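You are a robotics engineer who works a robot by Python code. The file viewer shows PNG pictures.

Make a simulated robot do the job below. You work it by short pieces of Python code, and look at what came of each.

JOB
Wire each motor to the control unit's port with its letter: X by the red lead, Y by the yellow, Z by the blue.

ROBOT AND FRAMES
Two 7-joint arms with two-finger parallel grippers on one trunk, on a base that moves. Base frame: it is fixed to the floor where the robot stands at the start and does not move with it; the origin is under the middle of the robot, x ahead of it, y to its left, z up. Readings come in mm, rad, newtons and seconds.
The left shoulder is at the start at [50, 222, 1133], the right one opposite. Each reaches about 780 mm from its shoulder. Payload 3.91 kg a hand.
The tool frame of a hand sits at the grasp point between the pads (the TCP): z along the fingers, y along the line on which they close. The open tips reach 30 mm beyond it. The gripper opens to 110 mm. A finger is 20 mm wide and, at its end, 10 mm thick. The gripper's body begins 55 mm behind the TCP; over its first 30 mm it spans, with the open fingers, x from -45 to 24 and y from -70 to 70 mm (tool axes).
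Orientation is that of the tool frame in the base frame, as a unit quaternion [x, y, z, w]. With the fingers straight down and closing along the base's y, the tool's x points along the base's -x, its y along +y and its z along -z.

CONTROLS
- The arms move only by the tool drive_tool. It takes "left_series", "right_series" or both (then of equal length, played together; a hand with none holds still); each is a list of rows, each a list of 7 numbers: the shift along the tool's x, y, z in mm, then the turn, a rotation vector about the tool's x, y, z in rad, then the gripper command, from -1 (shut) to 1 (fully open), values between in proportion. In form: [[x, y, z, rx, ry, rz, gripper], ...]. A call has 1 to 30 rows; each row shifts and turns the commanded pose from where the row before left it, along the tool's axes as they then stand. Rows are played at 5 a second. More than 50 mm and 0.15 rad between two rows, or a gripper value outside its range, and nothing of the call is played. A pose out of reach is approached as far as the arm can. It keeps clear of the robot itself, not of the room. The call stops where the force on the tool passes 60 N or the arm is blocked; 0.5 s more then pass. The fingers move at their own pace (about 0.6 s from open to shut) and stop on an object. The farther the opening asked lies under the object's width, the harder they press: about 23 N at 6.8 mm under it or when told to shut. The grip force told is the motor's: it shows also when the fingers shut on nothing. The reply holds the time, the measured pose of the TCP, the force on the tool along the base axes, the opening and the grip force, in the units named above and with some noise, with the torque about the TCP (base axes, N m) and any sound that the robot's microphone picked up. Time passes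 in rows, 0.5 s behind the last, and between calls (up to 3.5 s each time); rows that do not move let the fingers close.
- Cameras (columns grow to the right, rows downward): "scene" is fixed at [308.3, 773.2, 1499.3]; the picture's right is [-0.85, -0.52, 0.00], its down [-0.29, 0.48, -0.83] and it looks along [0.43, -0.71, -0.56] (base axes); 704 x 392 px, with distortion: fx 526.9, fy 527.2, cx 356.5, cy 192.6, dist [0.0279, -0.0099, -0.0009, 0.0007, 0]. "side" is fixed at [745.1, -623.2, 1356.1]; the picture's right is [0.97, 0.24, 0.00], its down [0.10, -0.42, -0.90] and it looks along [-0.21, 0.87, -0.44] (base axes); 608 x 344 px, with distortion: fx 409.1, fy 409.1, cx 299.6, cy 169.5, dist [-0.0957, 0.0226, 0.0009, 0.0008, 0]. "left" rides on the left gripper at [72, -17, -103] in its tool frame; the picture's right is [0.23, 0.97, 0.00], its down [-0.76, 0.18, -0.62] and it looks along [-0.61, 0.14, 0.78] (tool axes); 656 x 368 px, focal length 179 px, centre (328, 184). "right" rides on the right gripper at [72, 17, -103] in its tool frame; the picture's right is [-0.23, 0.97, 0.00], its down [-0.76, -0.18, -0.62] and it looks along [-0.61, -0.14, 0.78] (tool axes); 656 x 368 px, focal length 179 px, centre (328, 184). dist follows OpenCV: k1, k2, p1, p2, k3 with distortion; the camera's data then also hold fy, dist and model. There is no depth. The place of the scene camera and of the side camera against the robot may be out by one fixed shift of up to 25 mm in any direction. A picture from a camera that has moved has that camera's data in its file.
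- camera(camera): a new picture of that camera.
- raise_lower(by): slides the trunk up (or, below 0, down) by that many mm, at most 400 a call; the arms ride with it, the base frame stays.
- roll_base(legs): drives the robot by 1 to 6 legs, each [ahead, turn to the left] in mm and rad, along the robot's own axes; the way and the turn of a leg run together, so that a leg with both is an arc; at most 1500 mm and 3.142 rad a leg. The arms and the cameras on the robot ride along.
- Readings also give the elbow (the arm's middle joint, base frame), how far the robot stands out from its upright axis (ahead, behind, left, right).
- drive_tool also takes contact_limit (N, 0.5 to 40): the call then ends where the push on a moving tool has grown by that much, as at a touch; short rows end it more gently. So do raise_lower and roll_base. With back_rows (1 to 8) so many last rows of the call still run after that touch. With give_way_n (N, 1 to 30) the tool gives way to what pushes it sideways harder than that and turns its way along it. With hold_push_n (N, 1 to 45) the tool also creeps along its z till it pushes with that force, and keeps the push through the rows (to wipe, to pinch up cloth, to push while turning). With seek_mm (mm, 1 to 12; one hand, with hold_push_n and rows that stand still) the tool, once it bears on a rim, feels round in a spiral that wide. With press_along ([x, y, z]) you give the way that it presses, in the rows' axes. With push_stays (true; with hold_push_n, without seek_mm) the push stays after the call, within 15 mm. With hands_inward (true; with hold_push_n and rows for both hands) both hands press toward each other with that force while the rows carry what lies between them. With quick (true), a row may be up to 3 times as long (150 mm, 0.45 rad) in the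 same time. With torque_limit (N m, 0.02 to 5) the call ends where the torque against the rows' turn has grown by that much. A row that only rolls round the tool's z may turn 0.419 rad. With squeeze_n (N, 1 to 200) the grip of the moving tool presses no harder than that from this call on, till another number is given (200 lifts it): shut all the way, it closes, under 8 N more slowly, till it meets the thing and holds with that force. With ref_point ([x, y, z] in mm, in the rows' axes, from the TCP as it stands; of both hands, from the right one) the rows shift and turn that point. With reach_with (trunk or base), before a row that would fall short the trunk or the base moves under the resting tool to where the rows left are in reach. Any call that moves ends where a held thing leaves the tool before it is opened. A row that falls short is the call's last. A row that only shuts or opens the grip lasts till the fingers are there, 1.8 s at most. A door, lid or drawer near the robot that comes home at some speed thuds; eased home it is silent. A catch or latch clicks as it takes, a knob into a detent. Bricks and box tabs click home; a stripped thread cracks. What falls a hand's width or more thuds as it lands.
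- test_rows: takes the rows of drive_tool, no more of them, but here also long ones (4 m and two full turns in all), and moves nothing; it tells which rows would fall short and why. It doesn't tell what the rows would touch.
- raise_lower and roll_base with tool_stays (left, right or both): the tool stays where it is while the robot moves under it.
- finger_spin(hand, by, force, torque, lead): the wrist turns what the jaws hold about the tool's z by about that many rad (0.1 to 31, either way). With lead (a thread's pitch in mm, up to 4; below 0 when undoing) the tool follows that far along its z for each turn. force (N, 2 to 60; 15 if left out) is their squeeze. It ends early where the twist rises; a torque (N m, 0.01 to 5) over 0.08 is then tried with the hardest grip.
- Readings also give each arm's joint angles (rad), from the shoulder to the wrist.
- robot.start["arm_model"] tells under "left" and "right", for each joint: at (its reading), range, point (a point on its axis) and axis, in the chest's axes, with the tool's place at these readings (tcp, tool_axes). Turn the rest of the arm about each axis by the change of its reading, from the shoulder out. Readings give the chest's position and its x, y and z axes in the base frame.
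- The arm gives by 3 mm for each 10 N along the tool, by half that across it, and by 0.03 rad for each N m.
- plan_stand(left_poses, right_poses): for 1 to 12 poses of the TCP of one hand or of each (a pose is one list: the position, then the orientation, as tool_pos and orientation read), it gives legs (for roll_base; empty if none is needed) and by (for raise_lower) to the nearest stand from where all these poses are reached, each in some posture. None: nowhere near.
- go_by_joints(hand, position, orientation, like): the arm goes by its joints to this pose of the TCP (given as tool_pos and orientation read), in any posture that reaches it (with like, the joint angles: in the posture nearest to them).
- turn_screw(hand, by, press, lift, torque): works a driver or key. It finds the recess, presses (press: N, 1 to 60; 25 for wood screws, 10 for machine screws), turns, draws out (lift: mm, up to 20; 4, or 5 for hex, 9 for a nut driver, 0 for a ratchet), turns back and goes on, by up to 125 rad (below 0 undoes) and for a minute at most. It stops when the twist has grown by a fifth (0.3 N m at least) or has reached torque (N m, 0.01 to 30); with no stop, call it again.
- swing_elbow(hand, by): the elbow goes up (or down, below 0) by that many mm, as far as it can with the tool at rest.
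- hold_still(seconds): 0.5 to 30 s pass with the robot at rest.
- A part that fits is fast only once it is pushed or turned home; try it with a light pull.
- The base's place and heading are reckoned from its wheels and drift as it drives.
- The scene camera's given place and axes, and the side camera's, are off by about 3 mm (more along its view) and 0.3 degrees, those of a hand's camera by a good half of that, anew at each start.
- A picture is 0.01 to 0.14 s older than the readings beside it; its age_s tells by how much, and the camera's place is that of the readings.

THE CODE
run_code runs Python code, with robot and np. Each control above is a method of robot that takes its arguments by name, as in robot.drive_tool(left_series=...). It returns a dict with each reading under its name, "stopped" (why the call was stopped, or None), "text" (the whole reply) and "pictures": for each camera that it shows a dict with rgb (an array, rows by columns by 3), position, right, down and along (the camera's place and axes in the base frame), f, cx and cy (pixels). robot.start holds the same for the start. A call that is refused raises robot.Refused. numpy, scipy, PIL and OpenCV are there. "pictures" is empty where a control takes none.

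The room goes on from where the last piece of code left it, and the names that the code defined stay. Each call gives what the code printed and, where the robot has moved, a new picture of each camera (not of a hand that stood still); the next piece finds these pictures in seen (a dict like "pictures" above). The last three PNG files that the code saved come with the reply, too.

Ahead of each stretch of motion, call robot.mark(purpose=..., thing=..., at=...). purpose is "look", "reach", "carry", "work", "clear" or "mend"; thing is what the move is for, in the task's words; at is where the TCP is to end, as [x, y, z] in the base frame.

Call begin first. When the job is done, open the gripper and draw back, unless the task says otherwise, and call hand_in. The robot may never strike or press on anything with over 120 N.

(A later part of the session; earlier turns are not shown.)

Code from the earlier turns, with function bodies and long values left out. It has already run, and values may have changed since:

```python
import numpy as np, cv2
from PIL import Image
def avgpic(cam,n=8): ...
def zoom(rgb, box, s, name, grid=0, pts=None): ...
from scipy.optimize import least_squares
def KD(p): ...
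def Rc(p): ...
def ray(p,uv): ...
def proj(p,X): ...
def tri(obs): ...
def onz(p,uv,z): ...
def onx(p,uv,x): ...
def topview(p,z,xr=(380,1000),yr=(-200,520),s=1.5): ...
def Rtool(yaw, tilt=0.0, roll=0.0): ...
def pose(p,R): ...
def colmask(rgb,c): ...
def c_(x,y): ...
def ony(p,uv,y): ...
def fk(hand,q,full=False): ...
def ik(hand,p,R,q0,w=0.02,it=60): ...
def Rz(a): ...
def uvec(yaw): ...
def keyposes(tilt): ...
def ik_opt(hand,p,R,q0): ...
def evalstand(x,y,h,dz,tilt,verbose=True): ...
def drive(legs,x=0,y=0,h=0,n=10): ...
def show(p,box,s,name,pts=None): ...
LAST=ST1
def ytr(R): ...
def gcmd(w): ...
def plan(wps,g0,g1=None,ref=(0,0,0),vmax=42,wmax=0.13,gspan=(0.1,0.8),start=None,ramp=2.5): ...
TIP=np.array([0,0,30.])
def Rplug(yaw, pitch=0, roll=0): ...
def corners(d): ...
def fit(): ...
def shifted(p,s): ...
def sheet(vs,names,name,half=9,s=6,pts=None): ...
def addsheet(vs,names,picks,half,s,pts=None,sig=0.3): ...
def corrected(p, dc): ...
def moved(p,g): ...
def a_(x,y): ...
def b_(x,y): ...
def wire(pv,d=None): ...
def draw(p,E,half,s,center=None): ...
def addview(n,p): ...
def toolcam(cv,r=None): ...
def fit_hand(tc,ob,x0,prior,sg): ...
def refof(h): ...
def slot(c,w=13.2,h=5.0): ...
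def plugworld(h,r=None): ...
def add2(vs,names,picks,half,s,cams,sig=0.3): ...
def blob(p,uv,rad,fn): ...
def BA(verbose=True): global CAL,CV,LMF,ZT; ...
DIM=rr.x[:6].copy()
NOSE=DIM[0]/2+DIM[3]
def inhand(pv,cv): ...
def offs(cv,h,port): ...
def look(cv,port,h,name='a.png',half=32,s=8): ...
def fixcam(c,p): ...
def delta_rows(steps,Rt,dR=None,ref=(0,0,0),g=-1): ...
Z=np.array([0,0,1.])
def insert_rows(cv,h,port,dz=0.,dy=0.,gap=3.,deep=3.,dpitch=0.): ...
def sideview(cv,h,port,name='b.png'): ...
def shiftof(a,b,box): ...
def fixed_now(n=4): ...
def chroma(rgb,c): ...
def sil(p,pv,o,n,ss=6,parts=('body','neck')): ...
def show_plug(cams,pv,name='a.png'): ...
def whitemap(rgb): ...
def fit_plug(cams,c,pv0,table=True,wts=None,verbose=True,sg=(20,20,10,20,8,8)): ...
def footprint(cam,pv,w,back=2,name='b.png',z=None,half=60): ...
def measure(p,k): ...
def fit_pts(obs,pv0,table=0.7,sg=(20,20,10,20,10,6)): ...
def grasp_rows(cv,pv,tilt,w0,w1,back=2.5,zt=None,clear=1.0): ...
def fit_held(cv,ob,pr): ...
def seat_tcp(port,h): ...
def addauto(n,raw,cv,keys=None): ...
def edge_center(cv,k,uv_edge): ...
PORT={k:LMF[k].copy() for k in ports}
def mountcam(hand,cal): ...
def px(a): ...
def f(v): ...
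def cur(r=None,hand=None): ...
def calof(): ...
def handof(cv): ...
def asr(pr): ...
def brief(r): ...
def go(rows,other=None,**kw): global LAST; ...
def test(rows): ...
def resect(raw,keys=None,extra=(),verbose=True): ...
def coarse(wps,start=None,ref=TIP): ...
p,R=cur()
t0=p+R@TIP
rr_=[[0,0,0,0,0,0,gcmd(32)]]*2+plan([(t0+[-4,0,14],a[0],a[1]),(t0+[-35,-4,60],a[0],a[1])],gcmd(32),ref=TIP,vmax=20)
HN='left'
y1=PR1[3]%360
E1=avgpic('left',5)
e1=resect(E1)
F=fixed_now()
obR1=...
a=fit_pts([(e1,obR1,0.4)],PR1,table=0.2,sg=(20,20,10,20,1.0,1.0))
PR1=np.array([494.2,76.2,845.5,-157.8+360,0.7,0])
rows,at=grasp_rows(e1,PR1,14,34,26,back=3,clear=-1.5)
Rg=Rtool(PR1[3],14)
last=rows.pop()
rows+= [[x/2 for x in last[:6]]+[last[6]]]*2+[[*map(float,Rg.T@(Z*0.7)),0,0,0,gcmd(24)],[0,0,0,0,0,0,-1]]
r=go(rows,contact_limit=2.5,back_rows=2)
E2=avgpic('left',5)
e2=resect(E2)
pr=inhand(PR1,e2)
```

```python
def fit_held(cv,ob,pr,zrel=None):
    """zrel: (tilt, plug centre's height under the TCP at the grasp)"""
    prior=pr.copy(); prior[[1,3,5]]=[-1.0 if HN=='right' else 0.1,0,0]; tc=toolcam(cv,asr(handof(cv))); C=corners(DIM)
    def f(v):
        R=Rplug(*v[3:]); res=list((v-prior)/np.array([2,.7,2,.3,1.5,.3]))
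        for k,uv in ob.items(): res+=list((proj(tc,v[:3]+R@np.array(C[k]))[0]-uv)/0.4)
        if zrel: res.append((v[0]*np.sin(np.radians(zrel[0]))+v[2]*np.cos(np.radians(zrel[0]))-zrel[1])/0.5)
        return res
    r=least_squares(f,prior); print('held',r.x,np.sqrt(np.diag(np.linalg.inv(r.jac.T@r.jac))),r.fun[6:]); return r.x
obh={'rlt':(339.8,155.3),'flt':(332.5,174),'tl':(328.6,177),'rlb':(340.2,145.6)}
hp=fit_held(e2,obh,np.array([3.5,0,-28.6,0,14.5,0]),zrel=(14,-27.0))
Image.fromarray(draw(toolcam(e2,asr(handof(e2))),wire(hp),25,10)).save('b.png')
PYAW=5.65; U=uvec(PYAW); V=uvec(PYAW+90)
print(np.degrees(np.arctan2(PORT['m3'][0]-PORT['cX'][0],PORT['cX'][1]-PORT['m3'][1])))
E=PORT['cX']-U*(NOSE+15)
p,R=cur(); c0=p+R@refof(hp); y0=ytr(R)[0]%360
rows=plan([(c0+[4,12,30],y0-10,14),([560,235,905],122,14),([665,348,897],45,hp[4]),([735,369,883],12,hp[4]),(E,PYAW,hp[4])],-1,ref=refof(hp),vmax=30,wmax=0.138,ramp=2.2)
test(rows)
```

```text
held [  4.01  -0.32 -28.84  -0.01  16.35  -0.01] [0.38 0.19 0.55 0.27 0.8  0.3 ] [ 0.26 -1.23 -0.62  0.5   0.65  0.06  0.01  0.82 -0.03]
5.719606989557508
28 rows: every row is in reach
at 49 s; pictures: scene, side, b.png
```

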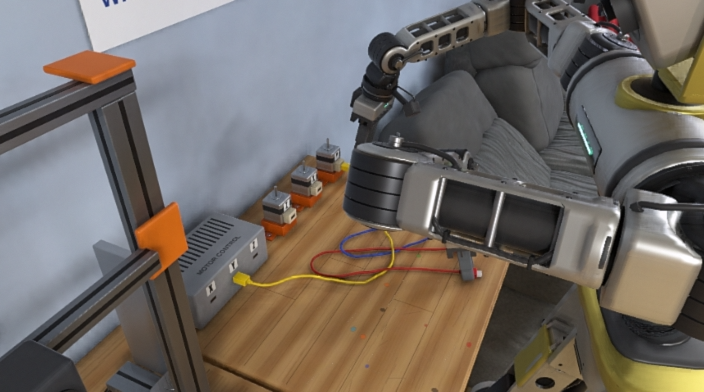

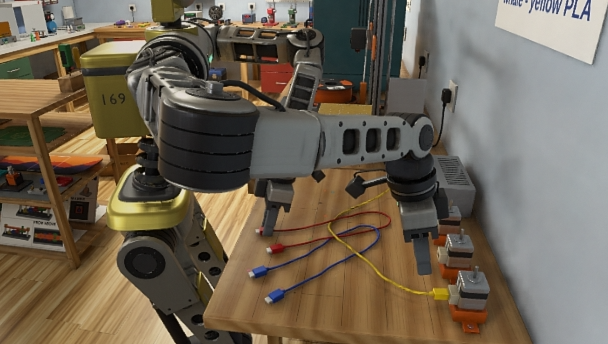

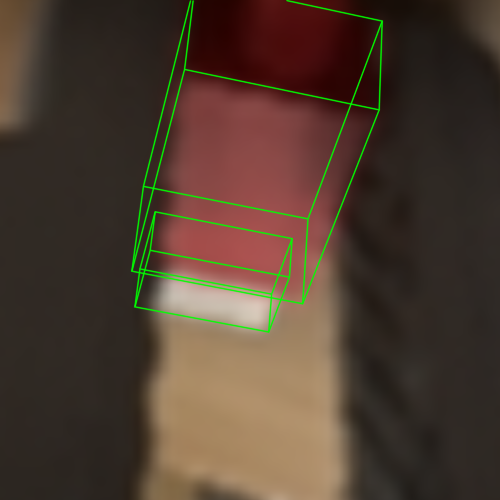

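```python
hp[4]=14.8
rows=plan([(c0+[4,12,30],y0-10,14),([560,235,905],122,14),([665,348,897],45,hp[4]),([735,369,883],12,hp[4]),(E,PYAW,hp[4])],-1,ref=refof(hp),vmax=30,wmax=0.138,ramp=2.2)
robot.mark(purpose="carry",thing="red lead to the control unit's port X",at=seat_tcp('cX',hp))
r=go(rows)
G1=avgpic('left',5); g1=resect(G1)
look(g1,'cX',hp); sideview(g1,hp,'cX')
```

```text
t 54.6 stopped None | left [766.3 371.4 902.5] ytr [ 5.42 14.6  -0.12] F [1.1, 0.1, 0.3] T [-0.03, 0.02, 0.01] w 14.9 gf 22.9
  q [1.576, 0.206, -1.988, 1.189, -1.587, 0.991, -2.393] elbow [479.7, 495.3, 1190.8] chest [259.3, 121.0, 1196.0]
  > left joints allow a turn about the tool's z of: [0.524, -5.411]
resect [2.54 0.92 1.05] +- [0.67 0.34 0.55] [('cZ', 0.77, [0.3, -0.1]), ('m1', 1.0, [-0.1, 0.3])]
plug [777.36 372.31 875.59   5.29   0.13  -0.15] tip to port: along 14.09 left 2.41 up 0.59
centre px [324.37 172.62]
plug [777.36 372.31 875.59   5.29   0.13  -0.15] tip to port: along 14.09 left 2.41 up 0.59
at 55 s; pictures: scene, left, side, a.png, b.png
```

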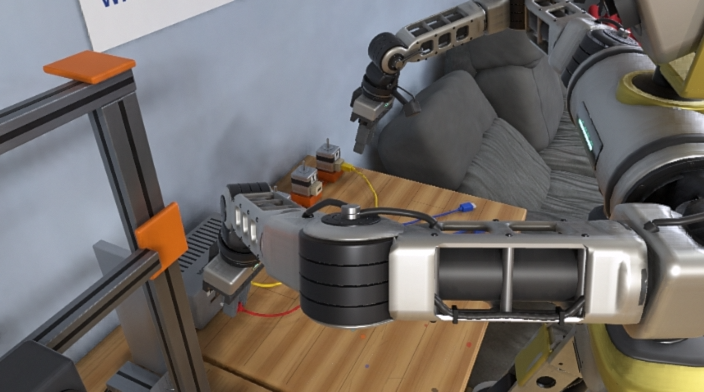

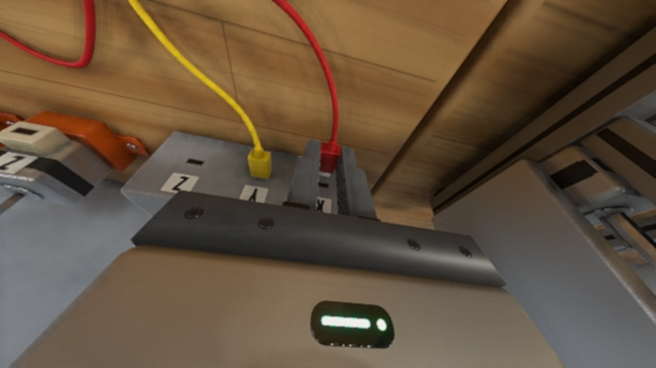

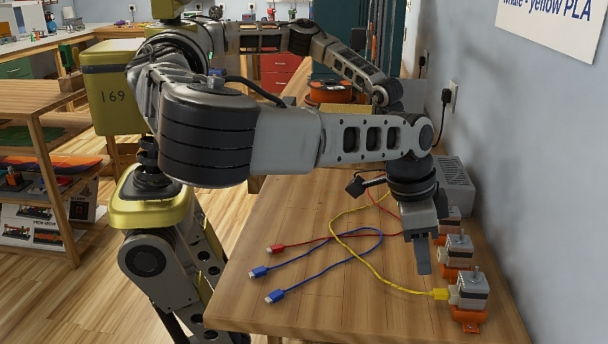

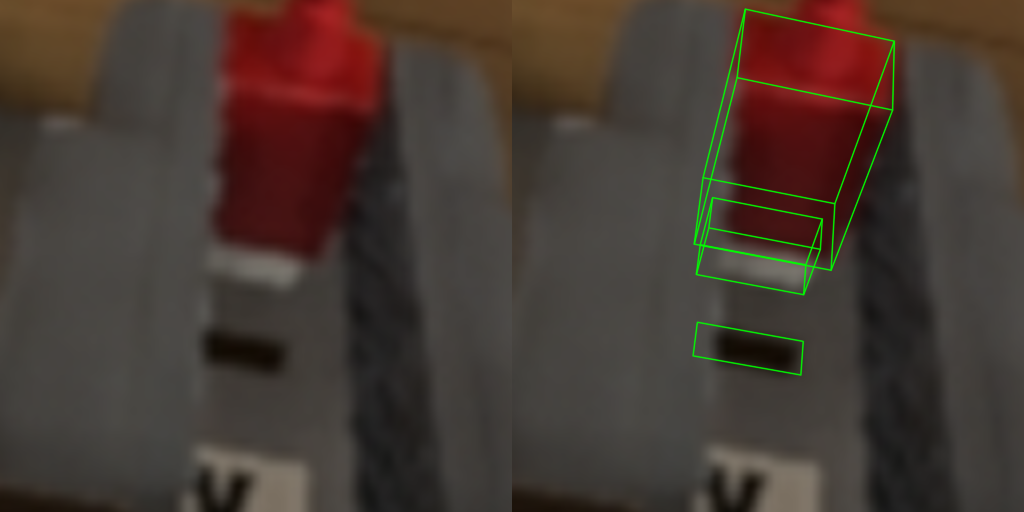

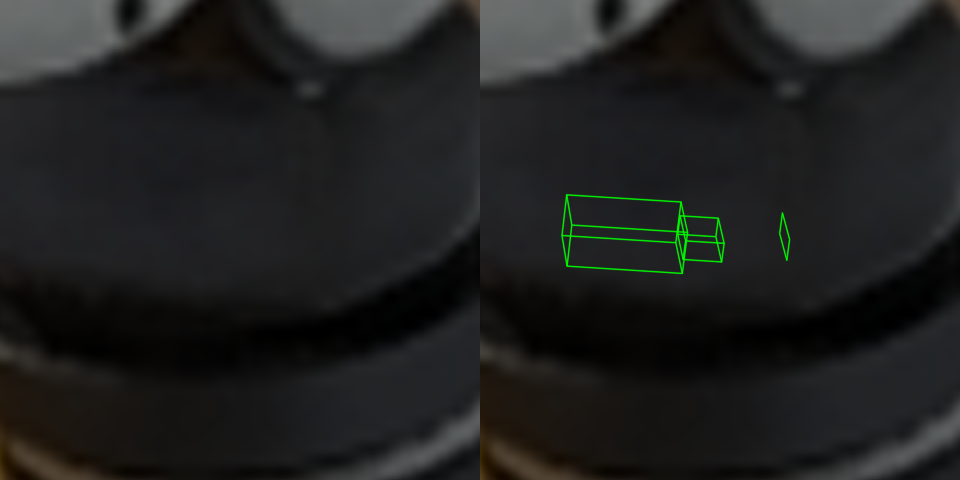

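```python
def pxl(c,x,y): return (c[0]+(x-255.5)/8,c[1]+(y-255.5)/8)
c=(324.37,172.62)
ex=[('cXl',LMF['cX']+V*6.7,pxl(c,284,360))]*2
g1=resect(G1,extra=ex)
hp=fit_held(g1,{'rlt':pxl(c,379,112),'flt':pxl(c,322,266),'tl':pxl(c,295,290),'rlb':pxl(c,385,42)},np.array([3.8,0,-28.7,0,14.3,0]),zrel=(14,-27.0))
look(g1,'cX',hp)
```

```text
resect [3.1  0.77 0.65] +- [0.29 0.26 0.32] [('cZ', 0.77, [-0.0, 0.0]), ('m1', 1.0, [0.0, 0.5]), ('cXl', 1.0, [0.1, -0.1]), ('cXl', 1.0, [0.1, -0.1])]
held [  3.94  -0.09 -28.96   0.07  15.96   0.02] [0.38 0.19 0.55 0.27 0.81 0.3 ] [ 0.98 -0.22 -0.34  0.56 -0.41  0.29 -0.23 -0.36 -0.29]
plug [776.73 372.95 875.55   5.4    1.29  -0.16] tip to port: along 14.66 left 1.67 up 1.06
centre px [324.19 172.67]
at 55 s; pictures: a.png
```

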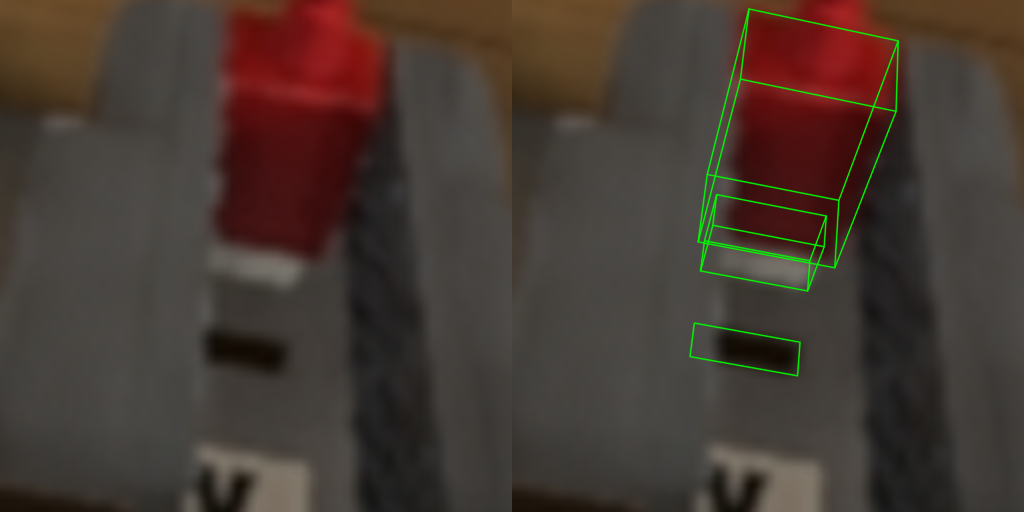

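```python
rows=insert_rows(g1,hp,'cX',dz=-0.8,dy=0.3,deep=6.0,dpitch=0.8)
robot.mark(purpose="work",thing="red lead into the control unit's port X",at=seat_tcp('cX',hp))
r=go(rows,contact_limit=16)
G2=avgpic('left',5); g2=resect(G2); look(g2,'cX',hp)
```

```text
plug [776.73 372.95 875.55   5.4    1.29  -0.16] tip to port: along 14.66 left 1.67 up 1.06
t 57.3 stopped None | left [789.5 376.5 902.1] ytr [ 5.67 14.5   0.09] F [-7.2, 0.1, 2.0] T [0.03, 0.2, 0.01] w 14.9 gf 22.9
  q [1.539, 0.133, -1.957, 1.005, -1.541, 1.018, -2.508] elbow [490.2, 472.3, 1183.2] chest [257.8, 122.0, 1196.5]
  > left joints allow a turn about the tool's z of: [0.349, -5.585]
  > heard: snap
resect [ 0.21 -1.28 -0.06] +- [0.62 0.4  0.72] [('cZ', 0.8, [0.0, -0.2])]
plug [801.8  376.85 875.07   5.61   1.38   0.21] tip to port: along -10.68 left 0.19 up 1.57
centre px [326.28 163.34]
at 57 s; pictures: scene, left, side, a.png
```

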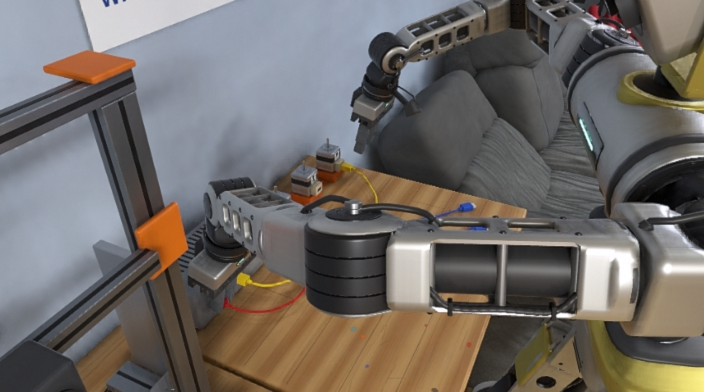

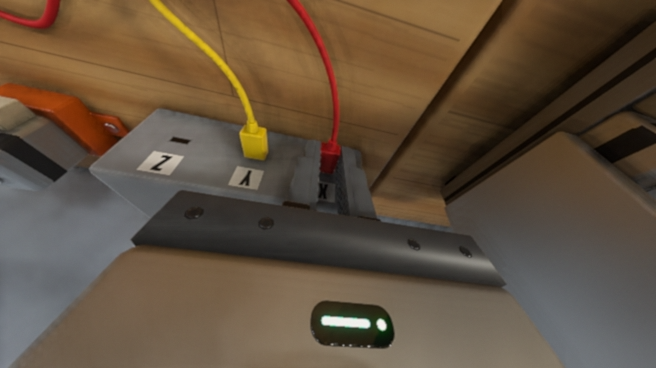

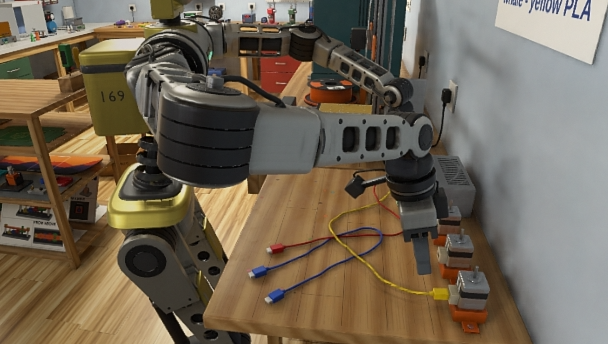

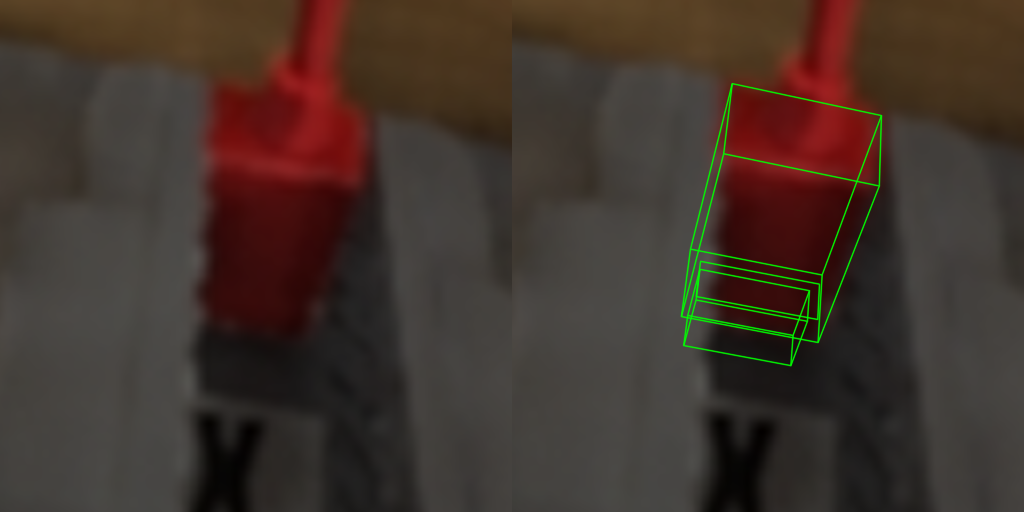

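```python
p,R=cur()
r=go(delta_rows([-U*2.5,-U*2.5,-U*1.7,np.zeros(3),np.zeros(3)],R))
G3=avgpic('left',3); print('slot shift',shiftof(G2,G3,(150,128,200,180)))
F=fixed_now()
zoom(F['side']['rgb'],(240,180,440,315),6,'c.png',10)
B1p=np.array([525.6,-54.5,845.5])
for tl in (8,14):
    W=[([760,373,930],5.5,15),([660,300,930],60,12),([570,120,920],150,tl),(B1p+[8,6,38],219,tl),(B1p,219,tl),(B1p+[0,10,40],205,tl),([570,120,905],125,tl),([680,235,895],45,tl),([790,259,876],5.6,tl)]
    test(coarse(W))
q=np.array(LAST['left_joint angles']); Rb=np.array(LAST['chest axes']).T; C=np.array(LAST['chest position'])
for w in W:
    R1=Rtool(w[1],w[2]); q,e,er,pts=ik('left',Rb.T@(np.array(w[0])-R1@TIP-C),Rb.T@R1,q); print(q,round(e,1),'elbow',(Rb@pts[3]+C).round(),'wrist',(Rb@pts[5]+C).round())
```

```text
t 58.4 stopped None | left [789.  376.6 901.7] ytr [ 5.56 15.53  0.05] F [7.0, -0.4, -3.4] T [-0.01, -0.07, -0.02] w 14.9 gf 23.6
  q [1.546, 0.15, -1.963, 1.045, -1.564, 0.997, -2.477] elbow [489.0, 480.9, 1184.1] chest [260.4, 121.3, 1195.1]
  > left joints allow a turn about the tool's z of: [0.524, -5.411]
slot shift [0.54 0.28]
9 rows: left hand would fall short: row 4, 5, 6, 7 (row 4: joint 2 at its end (1 is at the shoulder); short by 82.0 mm and 0.576 rad; another posture of the arm reaches the last pose; with reach_with the robot looks for a place from which the rows are in reach)
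9 rows: left hand would fall short: row 4, 5, 6, 7 (row 4: joint 2 at its end (1 is at the shoulder); short by 88.0 mm and 0.611 rad; another posture of the arm reaches the last pose; with reach_with the robot looks for a place from which the rows are in reach)
[ 1.7   0.28 -1.95  1.35 -1.56  1.07 -2.34] 0.0 elbow [ 469.  514. 1226.] wrist [ 703.  368. 1143.]
[ 1.79  0.16 -1.99  1.66 -1.56  1.29 -0.99] 0.0 elbow [ 484.  481. 1252.] wrist [ 637.  260. 1145.]
[ 1.71 -0.3  -1.9   1.42 -1.2   1.4   0.72] 0.0 elbow [ 521.  349. 1228.] wrist [ 616.   93. 1133.]
[ 1.15 -0.4  -1.64  1.23 -1.71  1.53  2.25] 74.9 elbow [ 499.  311. 1084.] wrist [ 601.   41. 1067.]
[ 1.13 -0.4  -1.74  1.21 -1.71  1.42  2.24] 81.6 elbow [ 496.  310. 1077.] wrist [ 593.   42. 1032.]
[ 1.12 -0.4  -1.61  1.23 -1.71  1.6   2.03] 79.6 elbow [ 496.  310. 1077.] wrist [ 600.   41. 1065.]
[ 1.36 -0.28 -1.64  1.43 -1.68  1.76  0.39] 0.0 elbow [ 516.  352. 1133.] wrist [ 600.   76. 1118.]
[ 1.49  0.02 -1.77  1.52 -1.87  1.46 -1.19] 0.0 elbow [ 505.  444. 1168.] wrist [ 642.  197. 1108.]
[ 1.44 -0.06 -1.76  1.01 -1.78  1.19 -2.28] 0.0 elbow [ 510.  421. 1153.] wrist [ 737.  254. 1089.]
at 58 s; pictures: scene, side, c.png
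```

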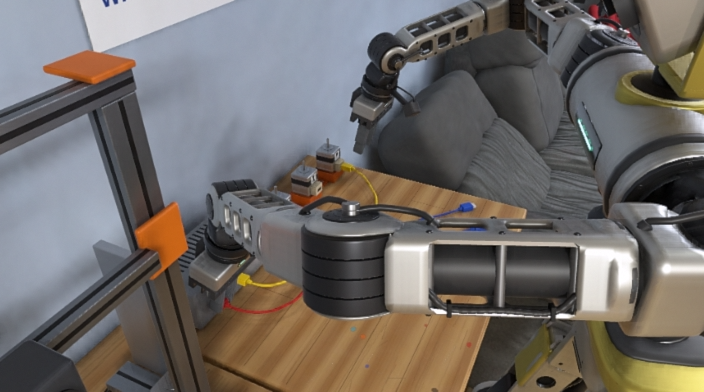

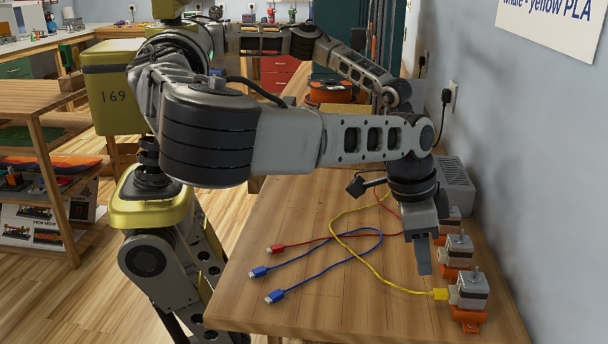

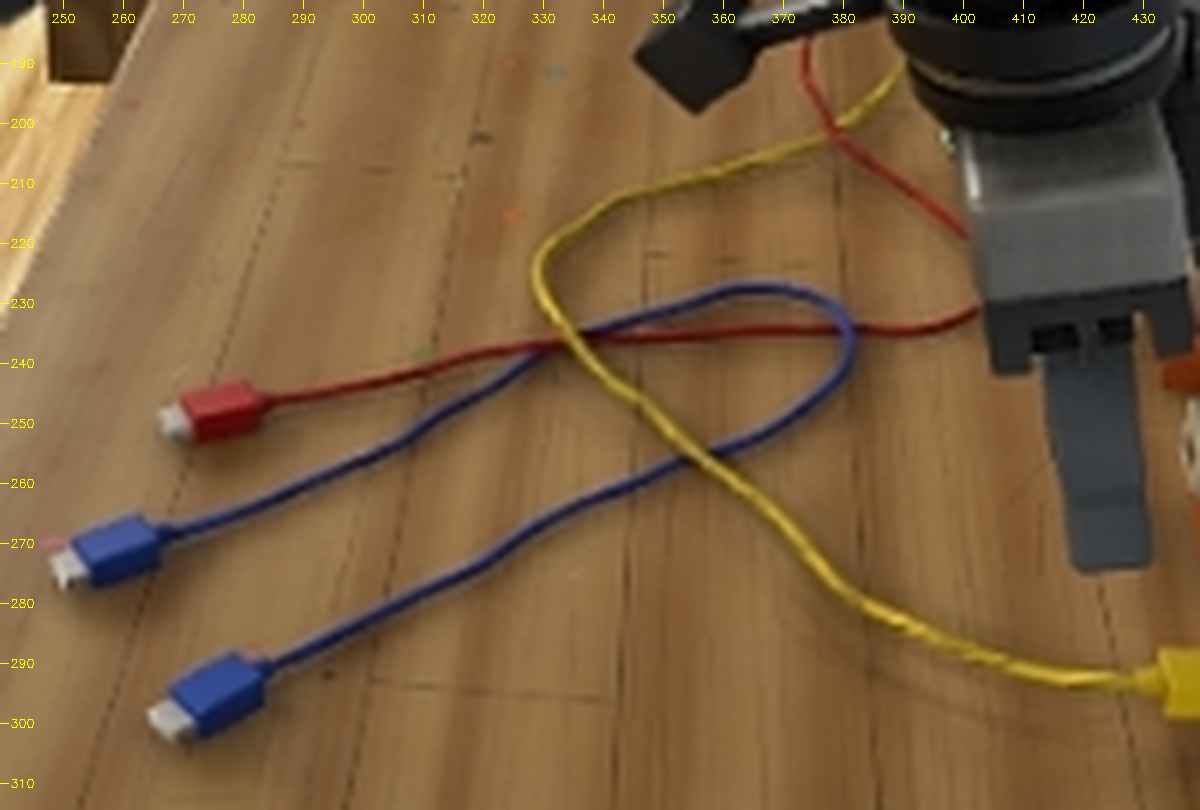

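```python
HN='left'; p,R=cur(); t0=p+R@TIP
robot.mark(purpose="clear",thing="red lead's plug in port X",at=[380,520,1075])
first=[[*map(float,R.T@(U*2.5)),0,0,0,gcmd(32)],[0,0,0,0,0,0,gcmd(32)]]
lr=first+plan([(t0+[-4,0,16],5.6,15.5),(t0+[-50,-6,80],8,14),([580,372,1010],18,8),([380,520,1045],35,0)],gcmd(32),gcmd(70),ref=TIP,vmax=32,gspan=(0.4,0.9))
test(lr)
q=np.array(LAST['left_joint angles'])
for w in (([740,371,955],8,14),([580,372,1010],18,8),([480,440,1030],27,4),([380,520,1045],35,0)):
    R1=Rtool(w[1],w[2]); q,e,er,pts=ik('left',Rb.T@(np.array(w[0])-R1@TIP-C),Rb.T@R1,q); print(q,round(e,1),'elbow',(Rb@pts[3]+C).round(),'wrist',(Rb@pts[5]+C).round())
print('printer front top',ony(CV['sd'],(262,130),487),ony(CV['sd'],(277,130),489),'bed',onz(CV['sd'],(313,122),905))
HN='right'
PR2=np.array([536,21.2,845.5,-146.2,0,0])
rows=plan([([700,-70,945],-50,14),([590,-5,915],-122,14),(PR2[:3]-uvec(PR2[3])*10+[0,0,38],PR2[3],14)],gcmd(32),ref=TIP,vmax=35,wmax=0.135)
test(rows)
```

```text
21 rows: every row is in reach
[ 1.77  0.33 -1.94  1.46 -1.54  1.13 -2.25] 0.0 elbow [ 459.  524. 1244.] wrist [ 687.  364. 1168.]
[ 2.01  0.64 -1.94  2.09 -1.45  1.29 -1.82] 0.0 elbow [ 377.  583. 1293.] wrist [ 551.  363. 1228.]
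[ 2.15  1.07 -1.98  2.35 -1.37  1.44 -1.83] 0.0 elbow [ 258.  631. 1276.] wrist [ 466.  433. 1249.]
[ 2.33  1.62 -1.99  2.42 -1.34  1.81 -2.07] 0.0 elbow [ 122.  626. 1192.] wrist [ 380.  520. 1265.]
printer front top [356.73 487.   914.39] [403.43 489.   917.55] bed [486.53 619.6  905.  ]
22 rows: every row is in reach
at 58 s; pictures: scene, side
```

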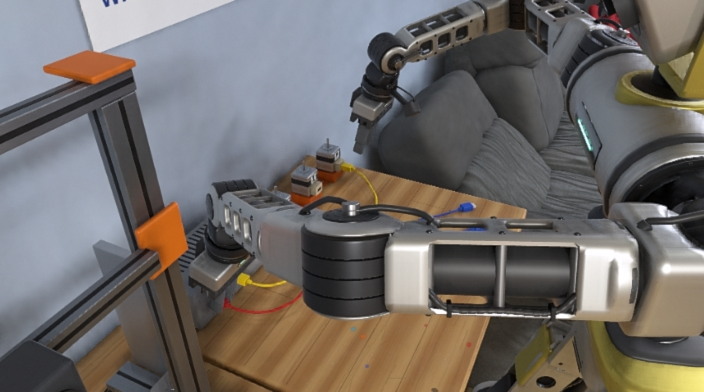

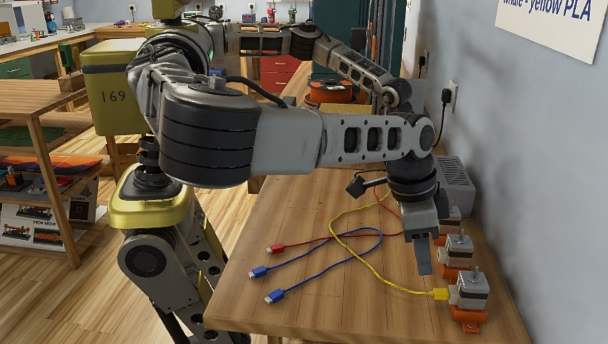

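```python
HN='left'
lr=first+plan([(t0+[-4,0,16],5.6,15.5),(t0+[-50,-6,80],8,14),([580,372,995],18,8),([365,535,1010],35,0)],gcmd(32),gcmd(70),ref=TIP,vmax=32,gspan=(0.4,0.9))
test(lr)
HN='right'
robot.mark(purpose="reach",thing="red lead's other plug",at=[float(x) for x in PR2[:3]-Rtool(PR2[3],14)@TIP])
r=go([[0,0,0,0,0,0,gcmd(32)]]*2+rows,other=lr)
print(r['left_tool_pos'],r['left_elbow'],r['left_wrist_force'])
H2=avgpic('right',5); h2=resect(H2); F=fixed_now()
zoom(H2['rgb'],(280,90,380,170),10,'a.png',5)
zoom(F['scene']['rgb'],(190,230,290,330),8,'b.png',10)
show_plug([F['scene'],F['side'],h2],PR2,'c.png')
```

```text
21 rows: every row is in reach
t 63.6 stopped None | right [550.8  31.1 912.7] ytr [-146.36   14.21    0.15] F [-1.2, -0.5, 0.4] T [-0.03, 0.0, 0.03] w 32.2 gf 0.0
  q [1.635, 0.939, -2.046, 2.388, -1.62, 1.34, 1.213] elbow [648.6, -208.5, 1192.4] chest [259.4, 121.3, 1188.0]
  > left joints allow a turn about the tool's z of: [0.698, -5.061]
  > right joints allow a turn about the tool's z of: [1.745, -4.189]
[367.0, 533.9, 1043.2] [97.4, 618.1, 1163.6] [0.2, -0.3, 0.8]
resect [0.44 0.24 0.31] +- [0.48 0.64 0.76] [('green', 0.76, [0.2, 0.1])]
at 64 s; pictures: scene, right, left, side, a.png, b.png, c.png
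```

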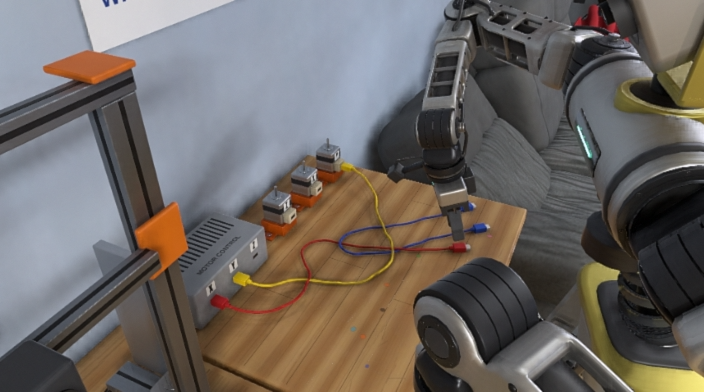

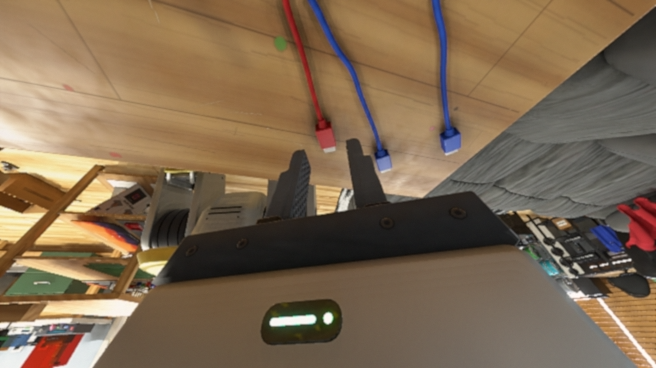

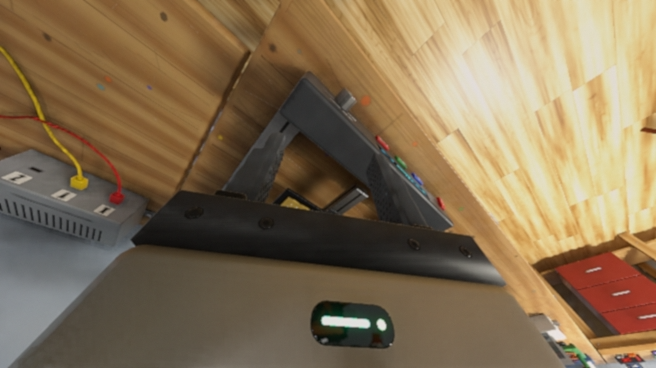

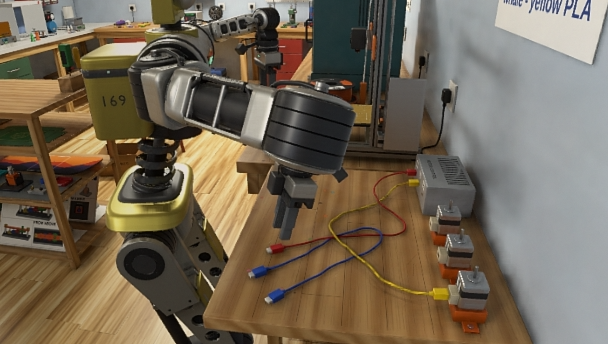

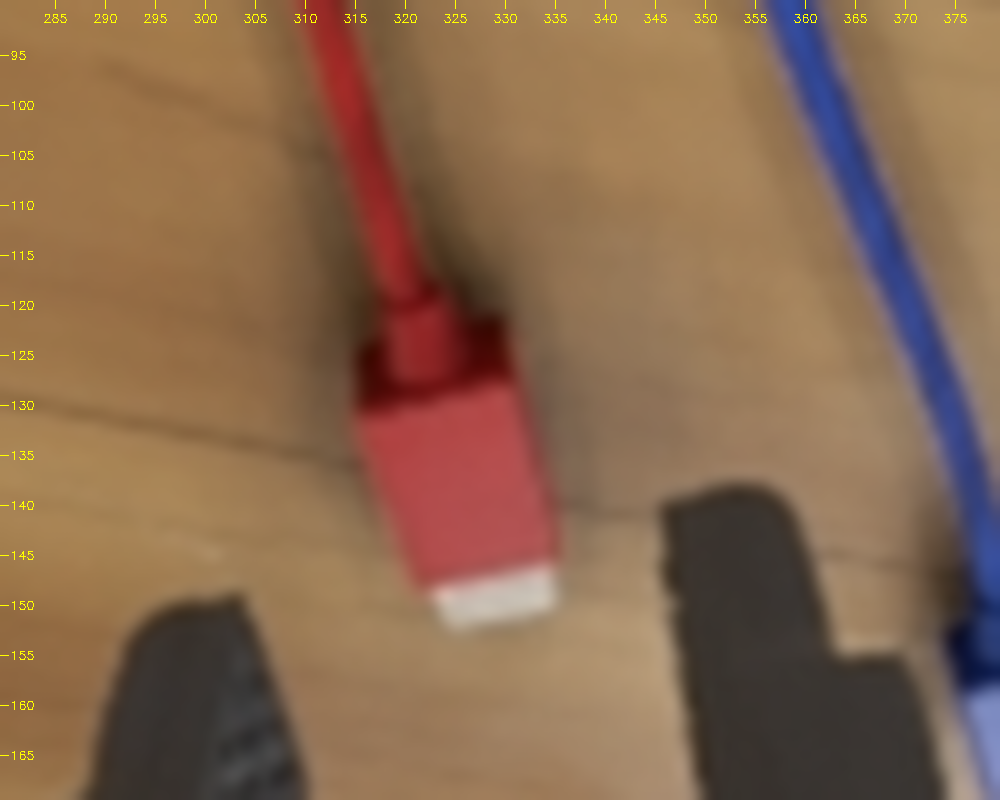

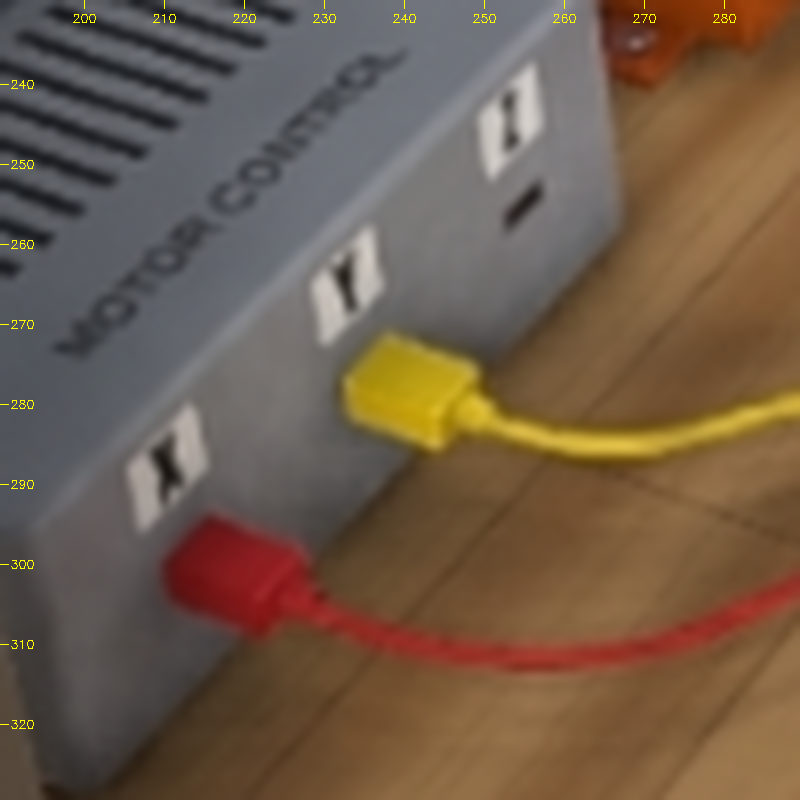

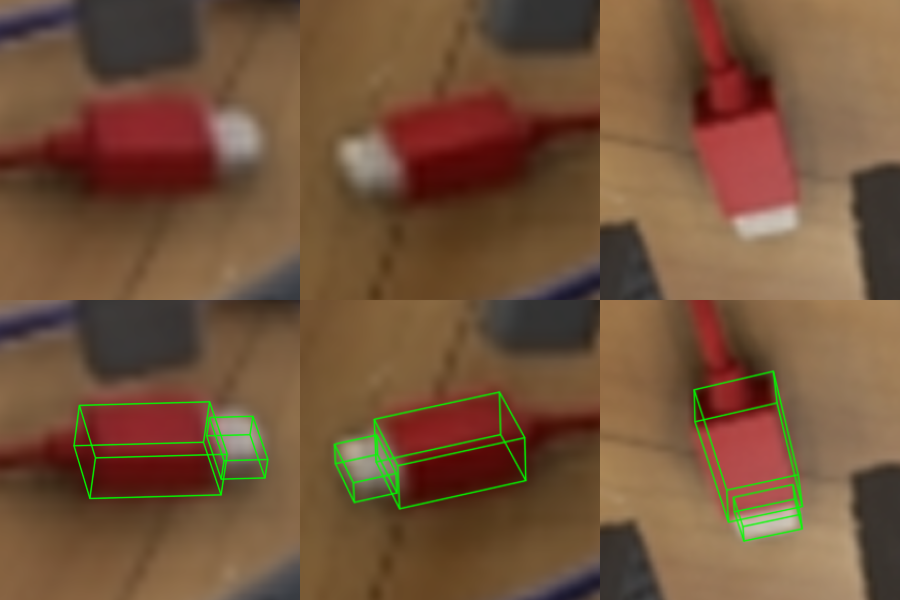

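```python
ob={'rrt':(315,131),'rlt':(330.8,127.5),'flt':(335.7,145.5),'frt':(321.5,148.8),'tr':(324.4,152.8),'tl':(335.2,150.3),'rrb':(315.3,124.3),'rlb':(330,121)}
PR2=fit_pts([(h2,ob,0.4)],[536,21.2,846,-146.2,0,0],table=0.4,sg=(1,1,1,5,0.7,0.7))
def grasp(cv,pv,tilt,w0,thing,back=3,w1=26):
    pv=pv.copy(); pv[:3]+=uvec(pv[3]+90)*(0.7 if HN=='right' else 0)
    rows,at=grasp_rows(cv,pv,tilt,w0,w1,back=back,clear=-1.5); Rg=Rtool(pv[3],tilt)
    rows=rows[:-2]; last=rows.pop()
    rows+=[[x/2 for x in last[:6]]+[last[6]]]*2+[[*map(float,Rg.T@(Z*0.7)),0,0,0,gcmd(w1-2)],[0,0,0,0,0,0,-1]]
    robot.mark(purpose="reach",thing=thing,at=at)
    return go(rows,contact_limit=2.5,back_rows=2)
r=grasp(h2,PR2,14,32,"red lead's other plug")
H3=avgpic('right',5); h3=resect(H3)
zoom(H3['rgb'],(290,125,370,190),12,'a.png',5)
pr=inhand(PR2,h3); print('from the table',pr, 'low corner',handof(h3)[0]+handof(h3)[1]@[10,0,30],cur()[0]+cur()[1]@[10,0,30])
```

```text
plug [ 535.43   21.39  845.46 -146.27    1.32    0.  ] +- [0.31 0.19 0.38 0.53 0.56 0.63] max res 2.4 last -0.6
t 67.0 stopped None | right [542.   25.9 871.8] ytr [-146.36   13.85    0.14] F [-0.6, -0.6, 1.2] T [-0.01, 0.02, 0.03] w 15.0 gf 23.5
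  q [1.524, 0.916, -2.101, 2.354, -1.772, 1.274, 1.243] elbow [650.9, -204.1, 1169.4] chest [259.4, 121.3, 1188.0]
  > right joints allow a turn about the tool's z of: [1.745, -4.189]
  > a touch in row 7; it went on from row 8
resect [0.51 0.27 0.38] +- [0.49 0.63 0.76] [('green', 0.77, [0.3, 0.1])]
from the table [  2.83  -1.05 -27.63   0.06  15.09  -0.2 ] low corner [545.92  27.1  840.11] [544.15  27.24 840.28]
at 67 s; pictures: scene, right, side, a.png
```

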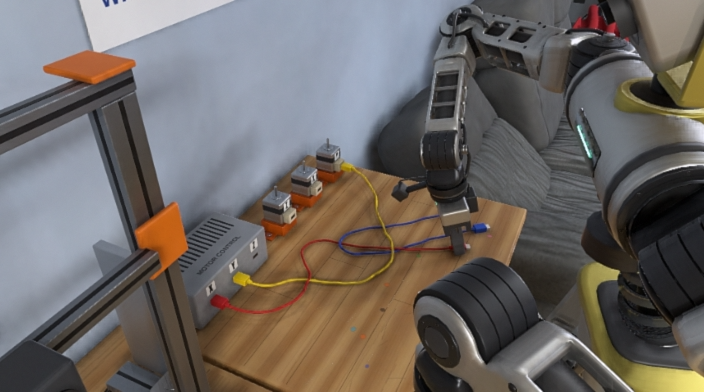

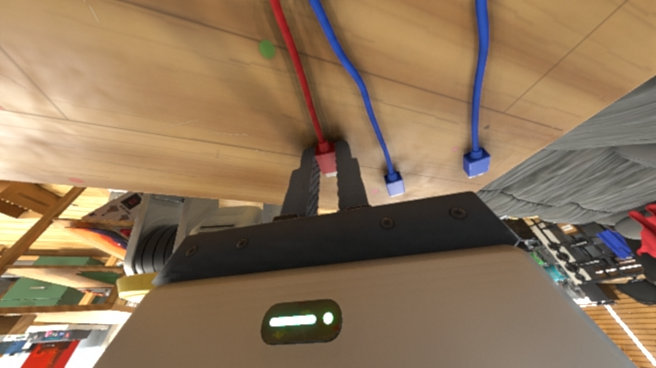

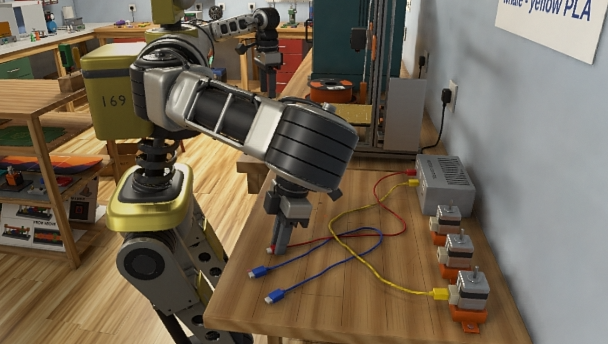

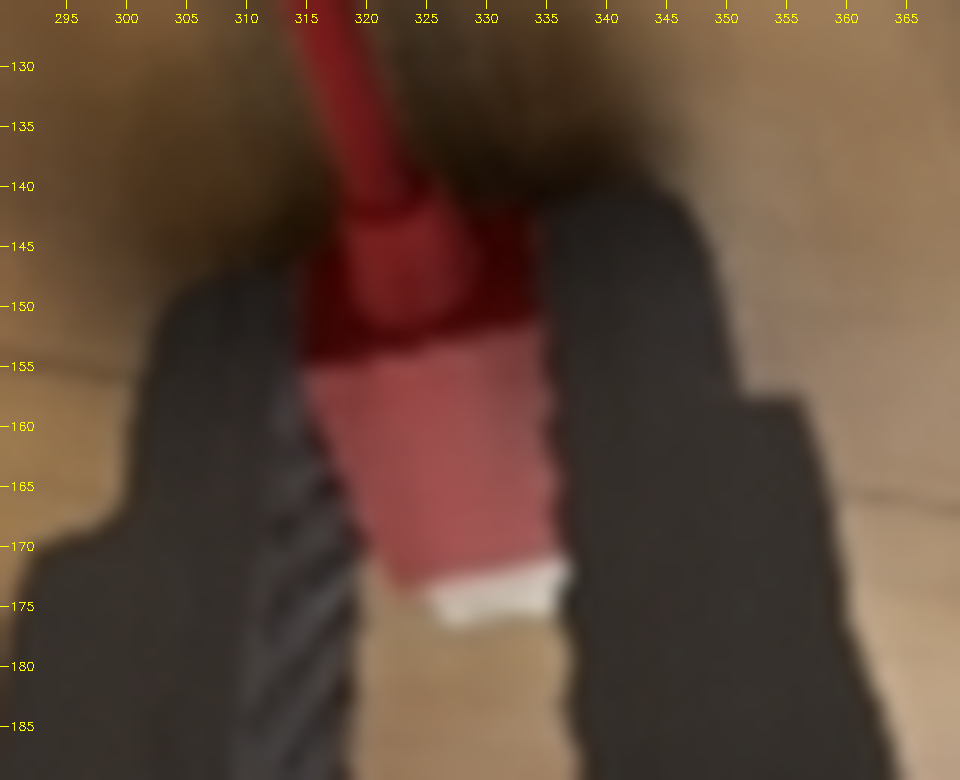

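```python
hp=fit_held(h3,{'rrt':(314.8,155.2),'frt':(322.3,174.2),'tr':(326,177.2),'rrb':(314.4,145.5)},np.array([3.3,-1,-28.4,0,14.3,0]),zrel=(14,-27.0))
E=PORT['m2']-U*(NOSE+15)
p,R=cur(); c0=p+R@refof(hp); y0=ytr(R)[0]
rows=plan([(c0+[4,-4,28],y0+10,14),([590,-8,900],-88,14),([680,0,898],-32,hp[4]-.8),([765,23,884],0,hp[4]-.8),(E,PYAW,hp[4]-.8)],-1,ref=refof(hp),vmax=22,wmax=0.13,ramp=2.2)
test(rows)
robot.mark(purpose="carry",thing="red lead to motor X",at=seat_tcp('m2',hp))
r=go(rows)
J1=avgpic('right',5); j1=resect(J1)
look(j1,'m2',hp); sideview(j1,hp,'m2')
```

```text
held [  3.57  -0.92 -28.64  -0.    15.59   0.  ] [0.38 0.19 0.55 0.28 0.81 0.3 ] [-0.31 -1.24  0.36  0.15 -0.28 -0.08  0.19  1.16  0.15]
24 rows: every row is in reach
t 72.2 stopped None | right [801.2  31.2 904. ] ytr [ 5.54 14.6  -0.02] F [0.1, -0.2, -0.5] T [0.01, 0.0, 0.0] w 15.0 gf 23.1
  q [1.751, 0.953, -2.133, 1.824, -1.838, 1.045, -1.894] elbow [646.3, -215.3, 1207.0] chest [257.3, 121.0, 1185.0]
  > right joints allow a turn about the tool's z of: [4.887, -1.047]
resect [-0.18  0.57  0.36] +- [0.48 0.32 0.45] [('cZ', 0.95, [-0.0, 0.1]), ('m1', 0.89, [-0.0, 0.0])]
plug [813.69  29.97 877.42   5.57   0.97  -0.04] tip to port: along 12.16 left -1.37 up -1.10
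centre px [330.65 170.98]
plug [813.69  29.97 877.42   5.57   0.97  -0.04] tip to port: along 12.16 left -1.37 up -1.10
at 72 s; pictures: scene, right, side, a.png, b.png
```

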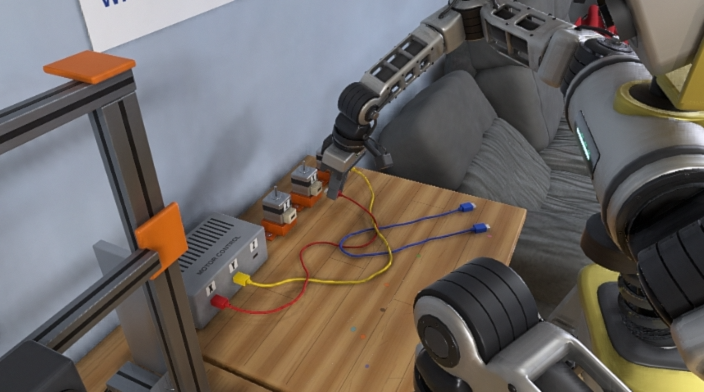

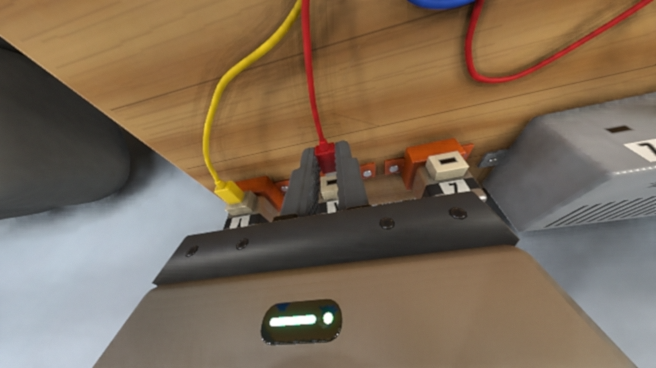

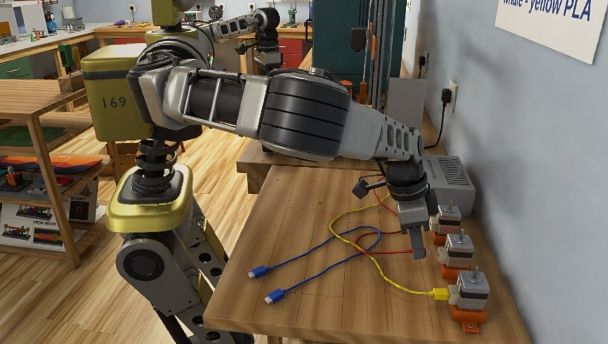

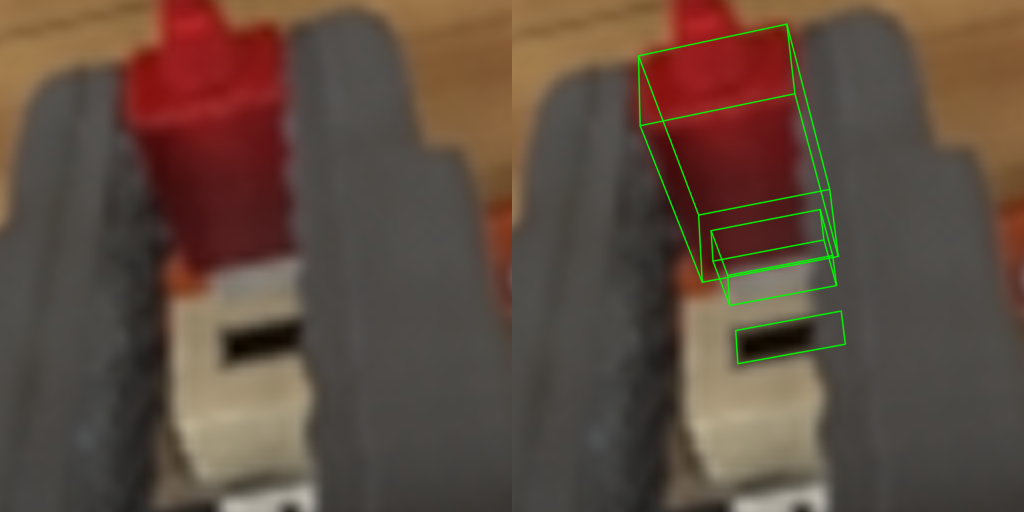

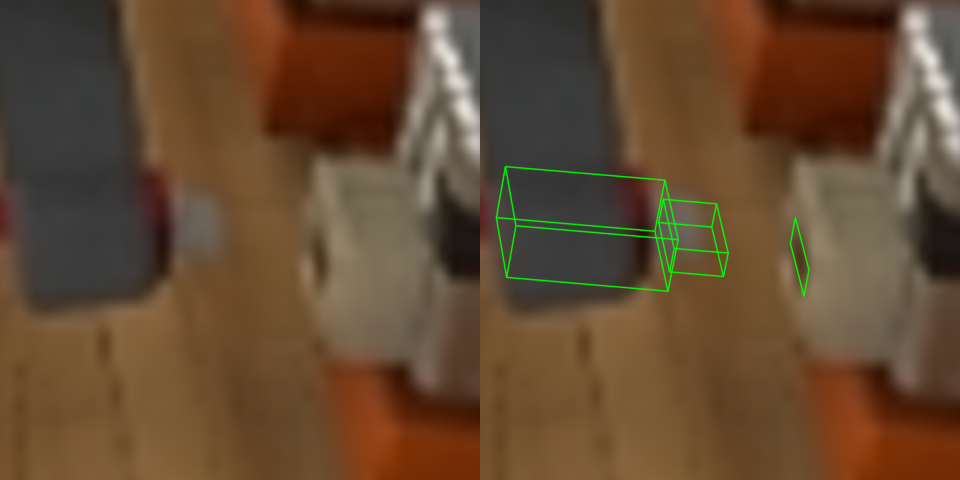

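```python
rows=insert_rows(j1,hp,'m2',dz=-1.6,dy=-0.4,deep=6.5,dpitch=0.8)
robot.mark(purpose="work",thing="red lead into motor X",at=seat_tcp('m2',hp))
r=go(rows,contact_limit=16)
J2=avgpic('right',5); j2=resect(J2); look(j2,'m2',hp); sideview(j2,hp,'m2')
```

```text
plug [813.69  29.97 877.42   5.57   0.97  -0.04] tip to port: along 12.16 left -1.37 up -1.10
t 75.0 stopped None | right [824.5  30.  902.2] ytr [ 5.8  14.39  0.19] F [-8.7, -0.4, 0.4] T [-0.01, 0.19, 0.0] w 15.0 gf 22.9
  q [1.74, 0.913, -2.14, 1.716, -1.777, 1.011, -1.977] elbow [650.3, -202.7, 1206.0] chest [258.9, 122.4, 1186.0]
  > right joints allow a turn about the tool's z of: [5.061, -1.047]
  > heard: snap
resect [-0.73  1.16  0.77] +- [0.69 0.41 0.9 ] [('m1', 0.92, [-0.1, 0.1])]
plug [835.87  30.5  874.32   5.87   1.26   0.1 ] tip to port: along -9.96 left 0.18 up 2.09
centre px [329.   163.95]
plug [835.87  30.5  874.32   5.87   1.26   0.1 ] tip to port: along -9.96 left 0.18 up 2.09
at 75 s; pictures: scene, right, side, a.png, b.png
```

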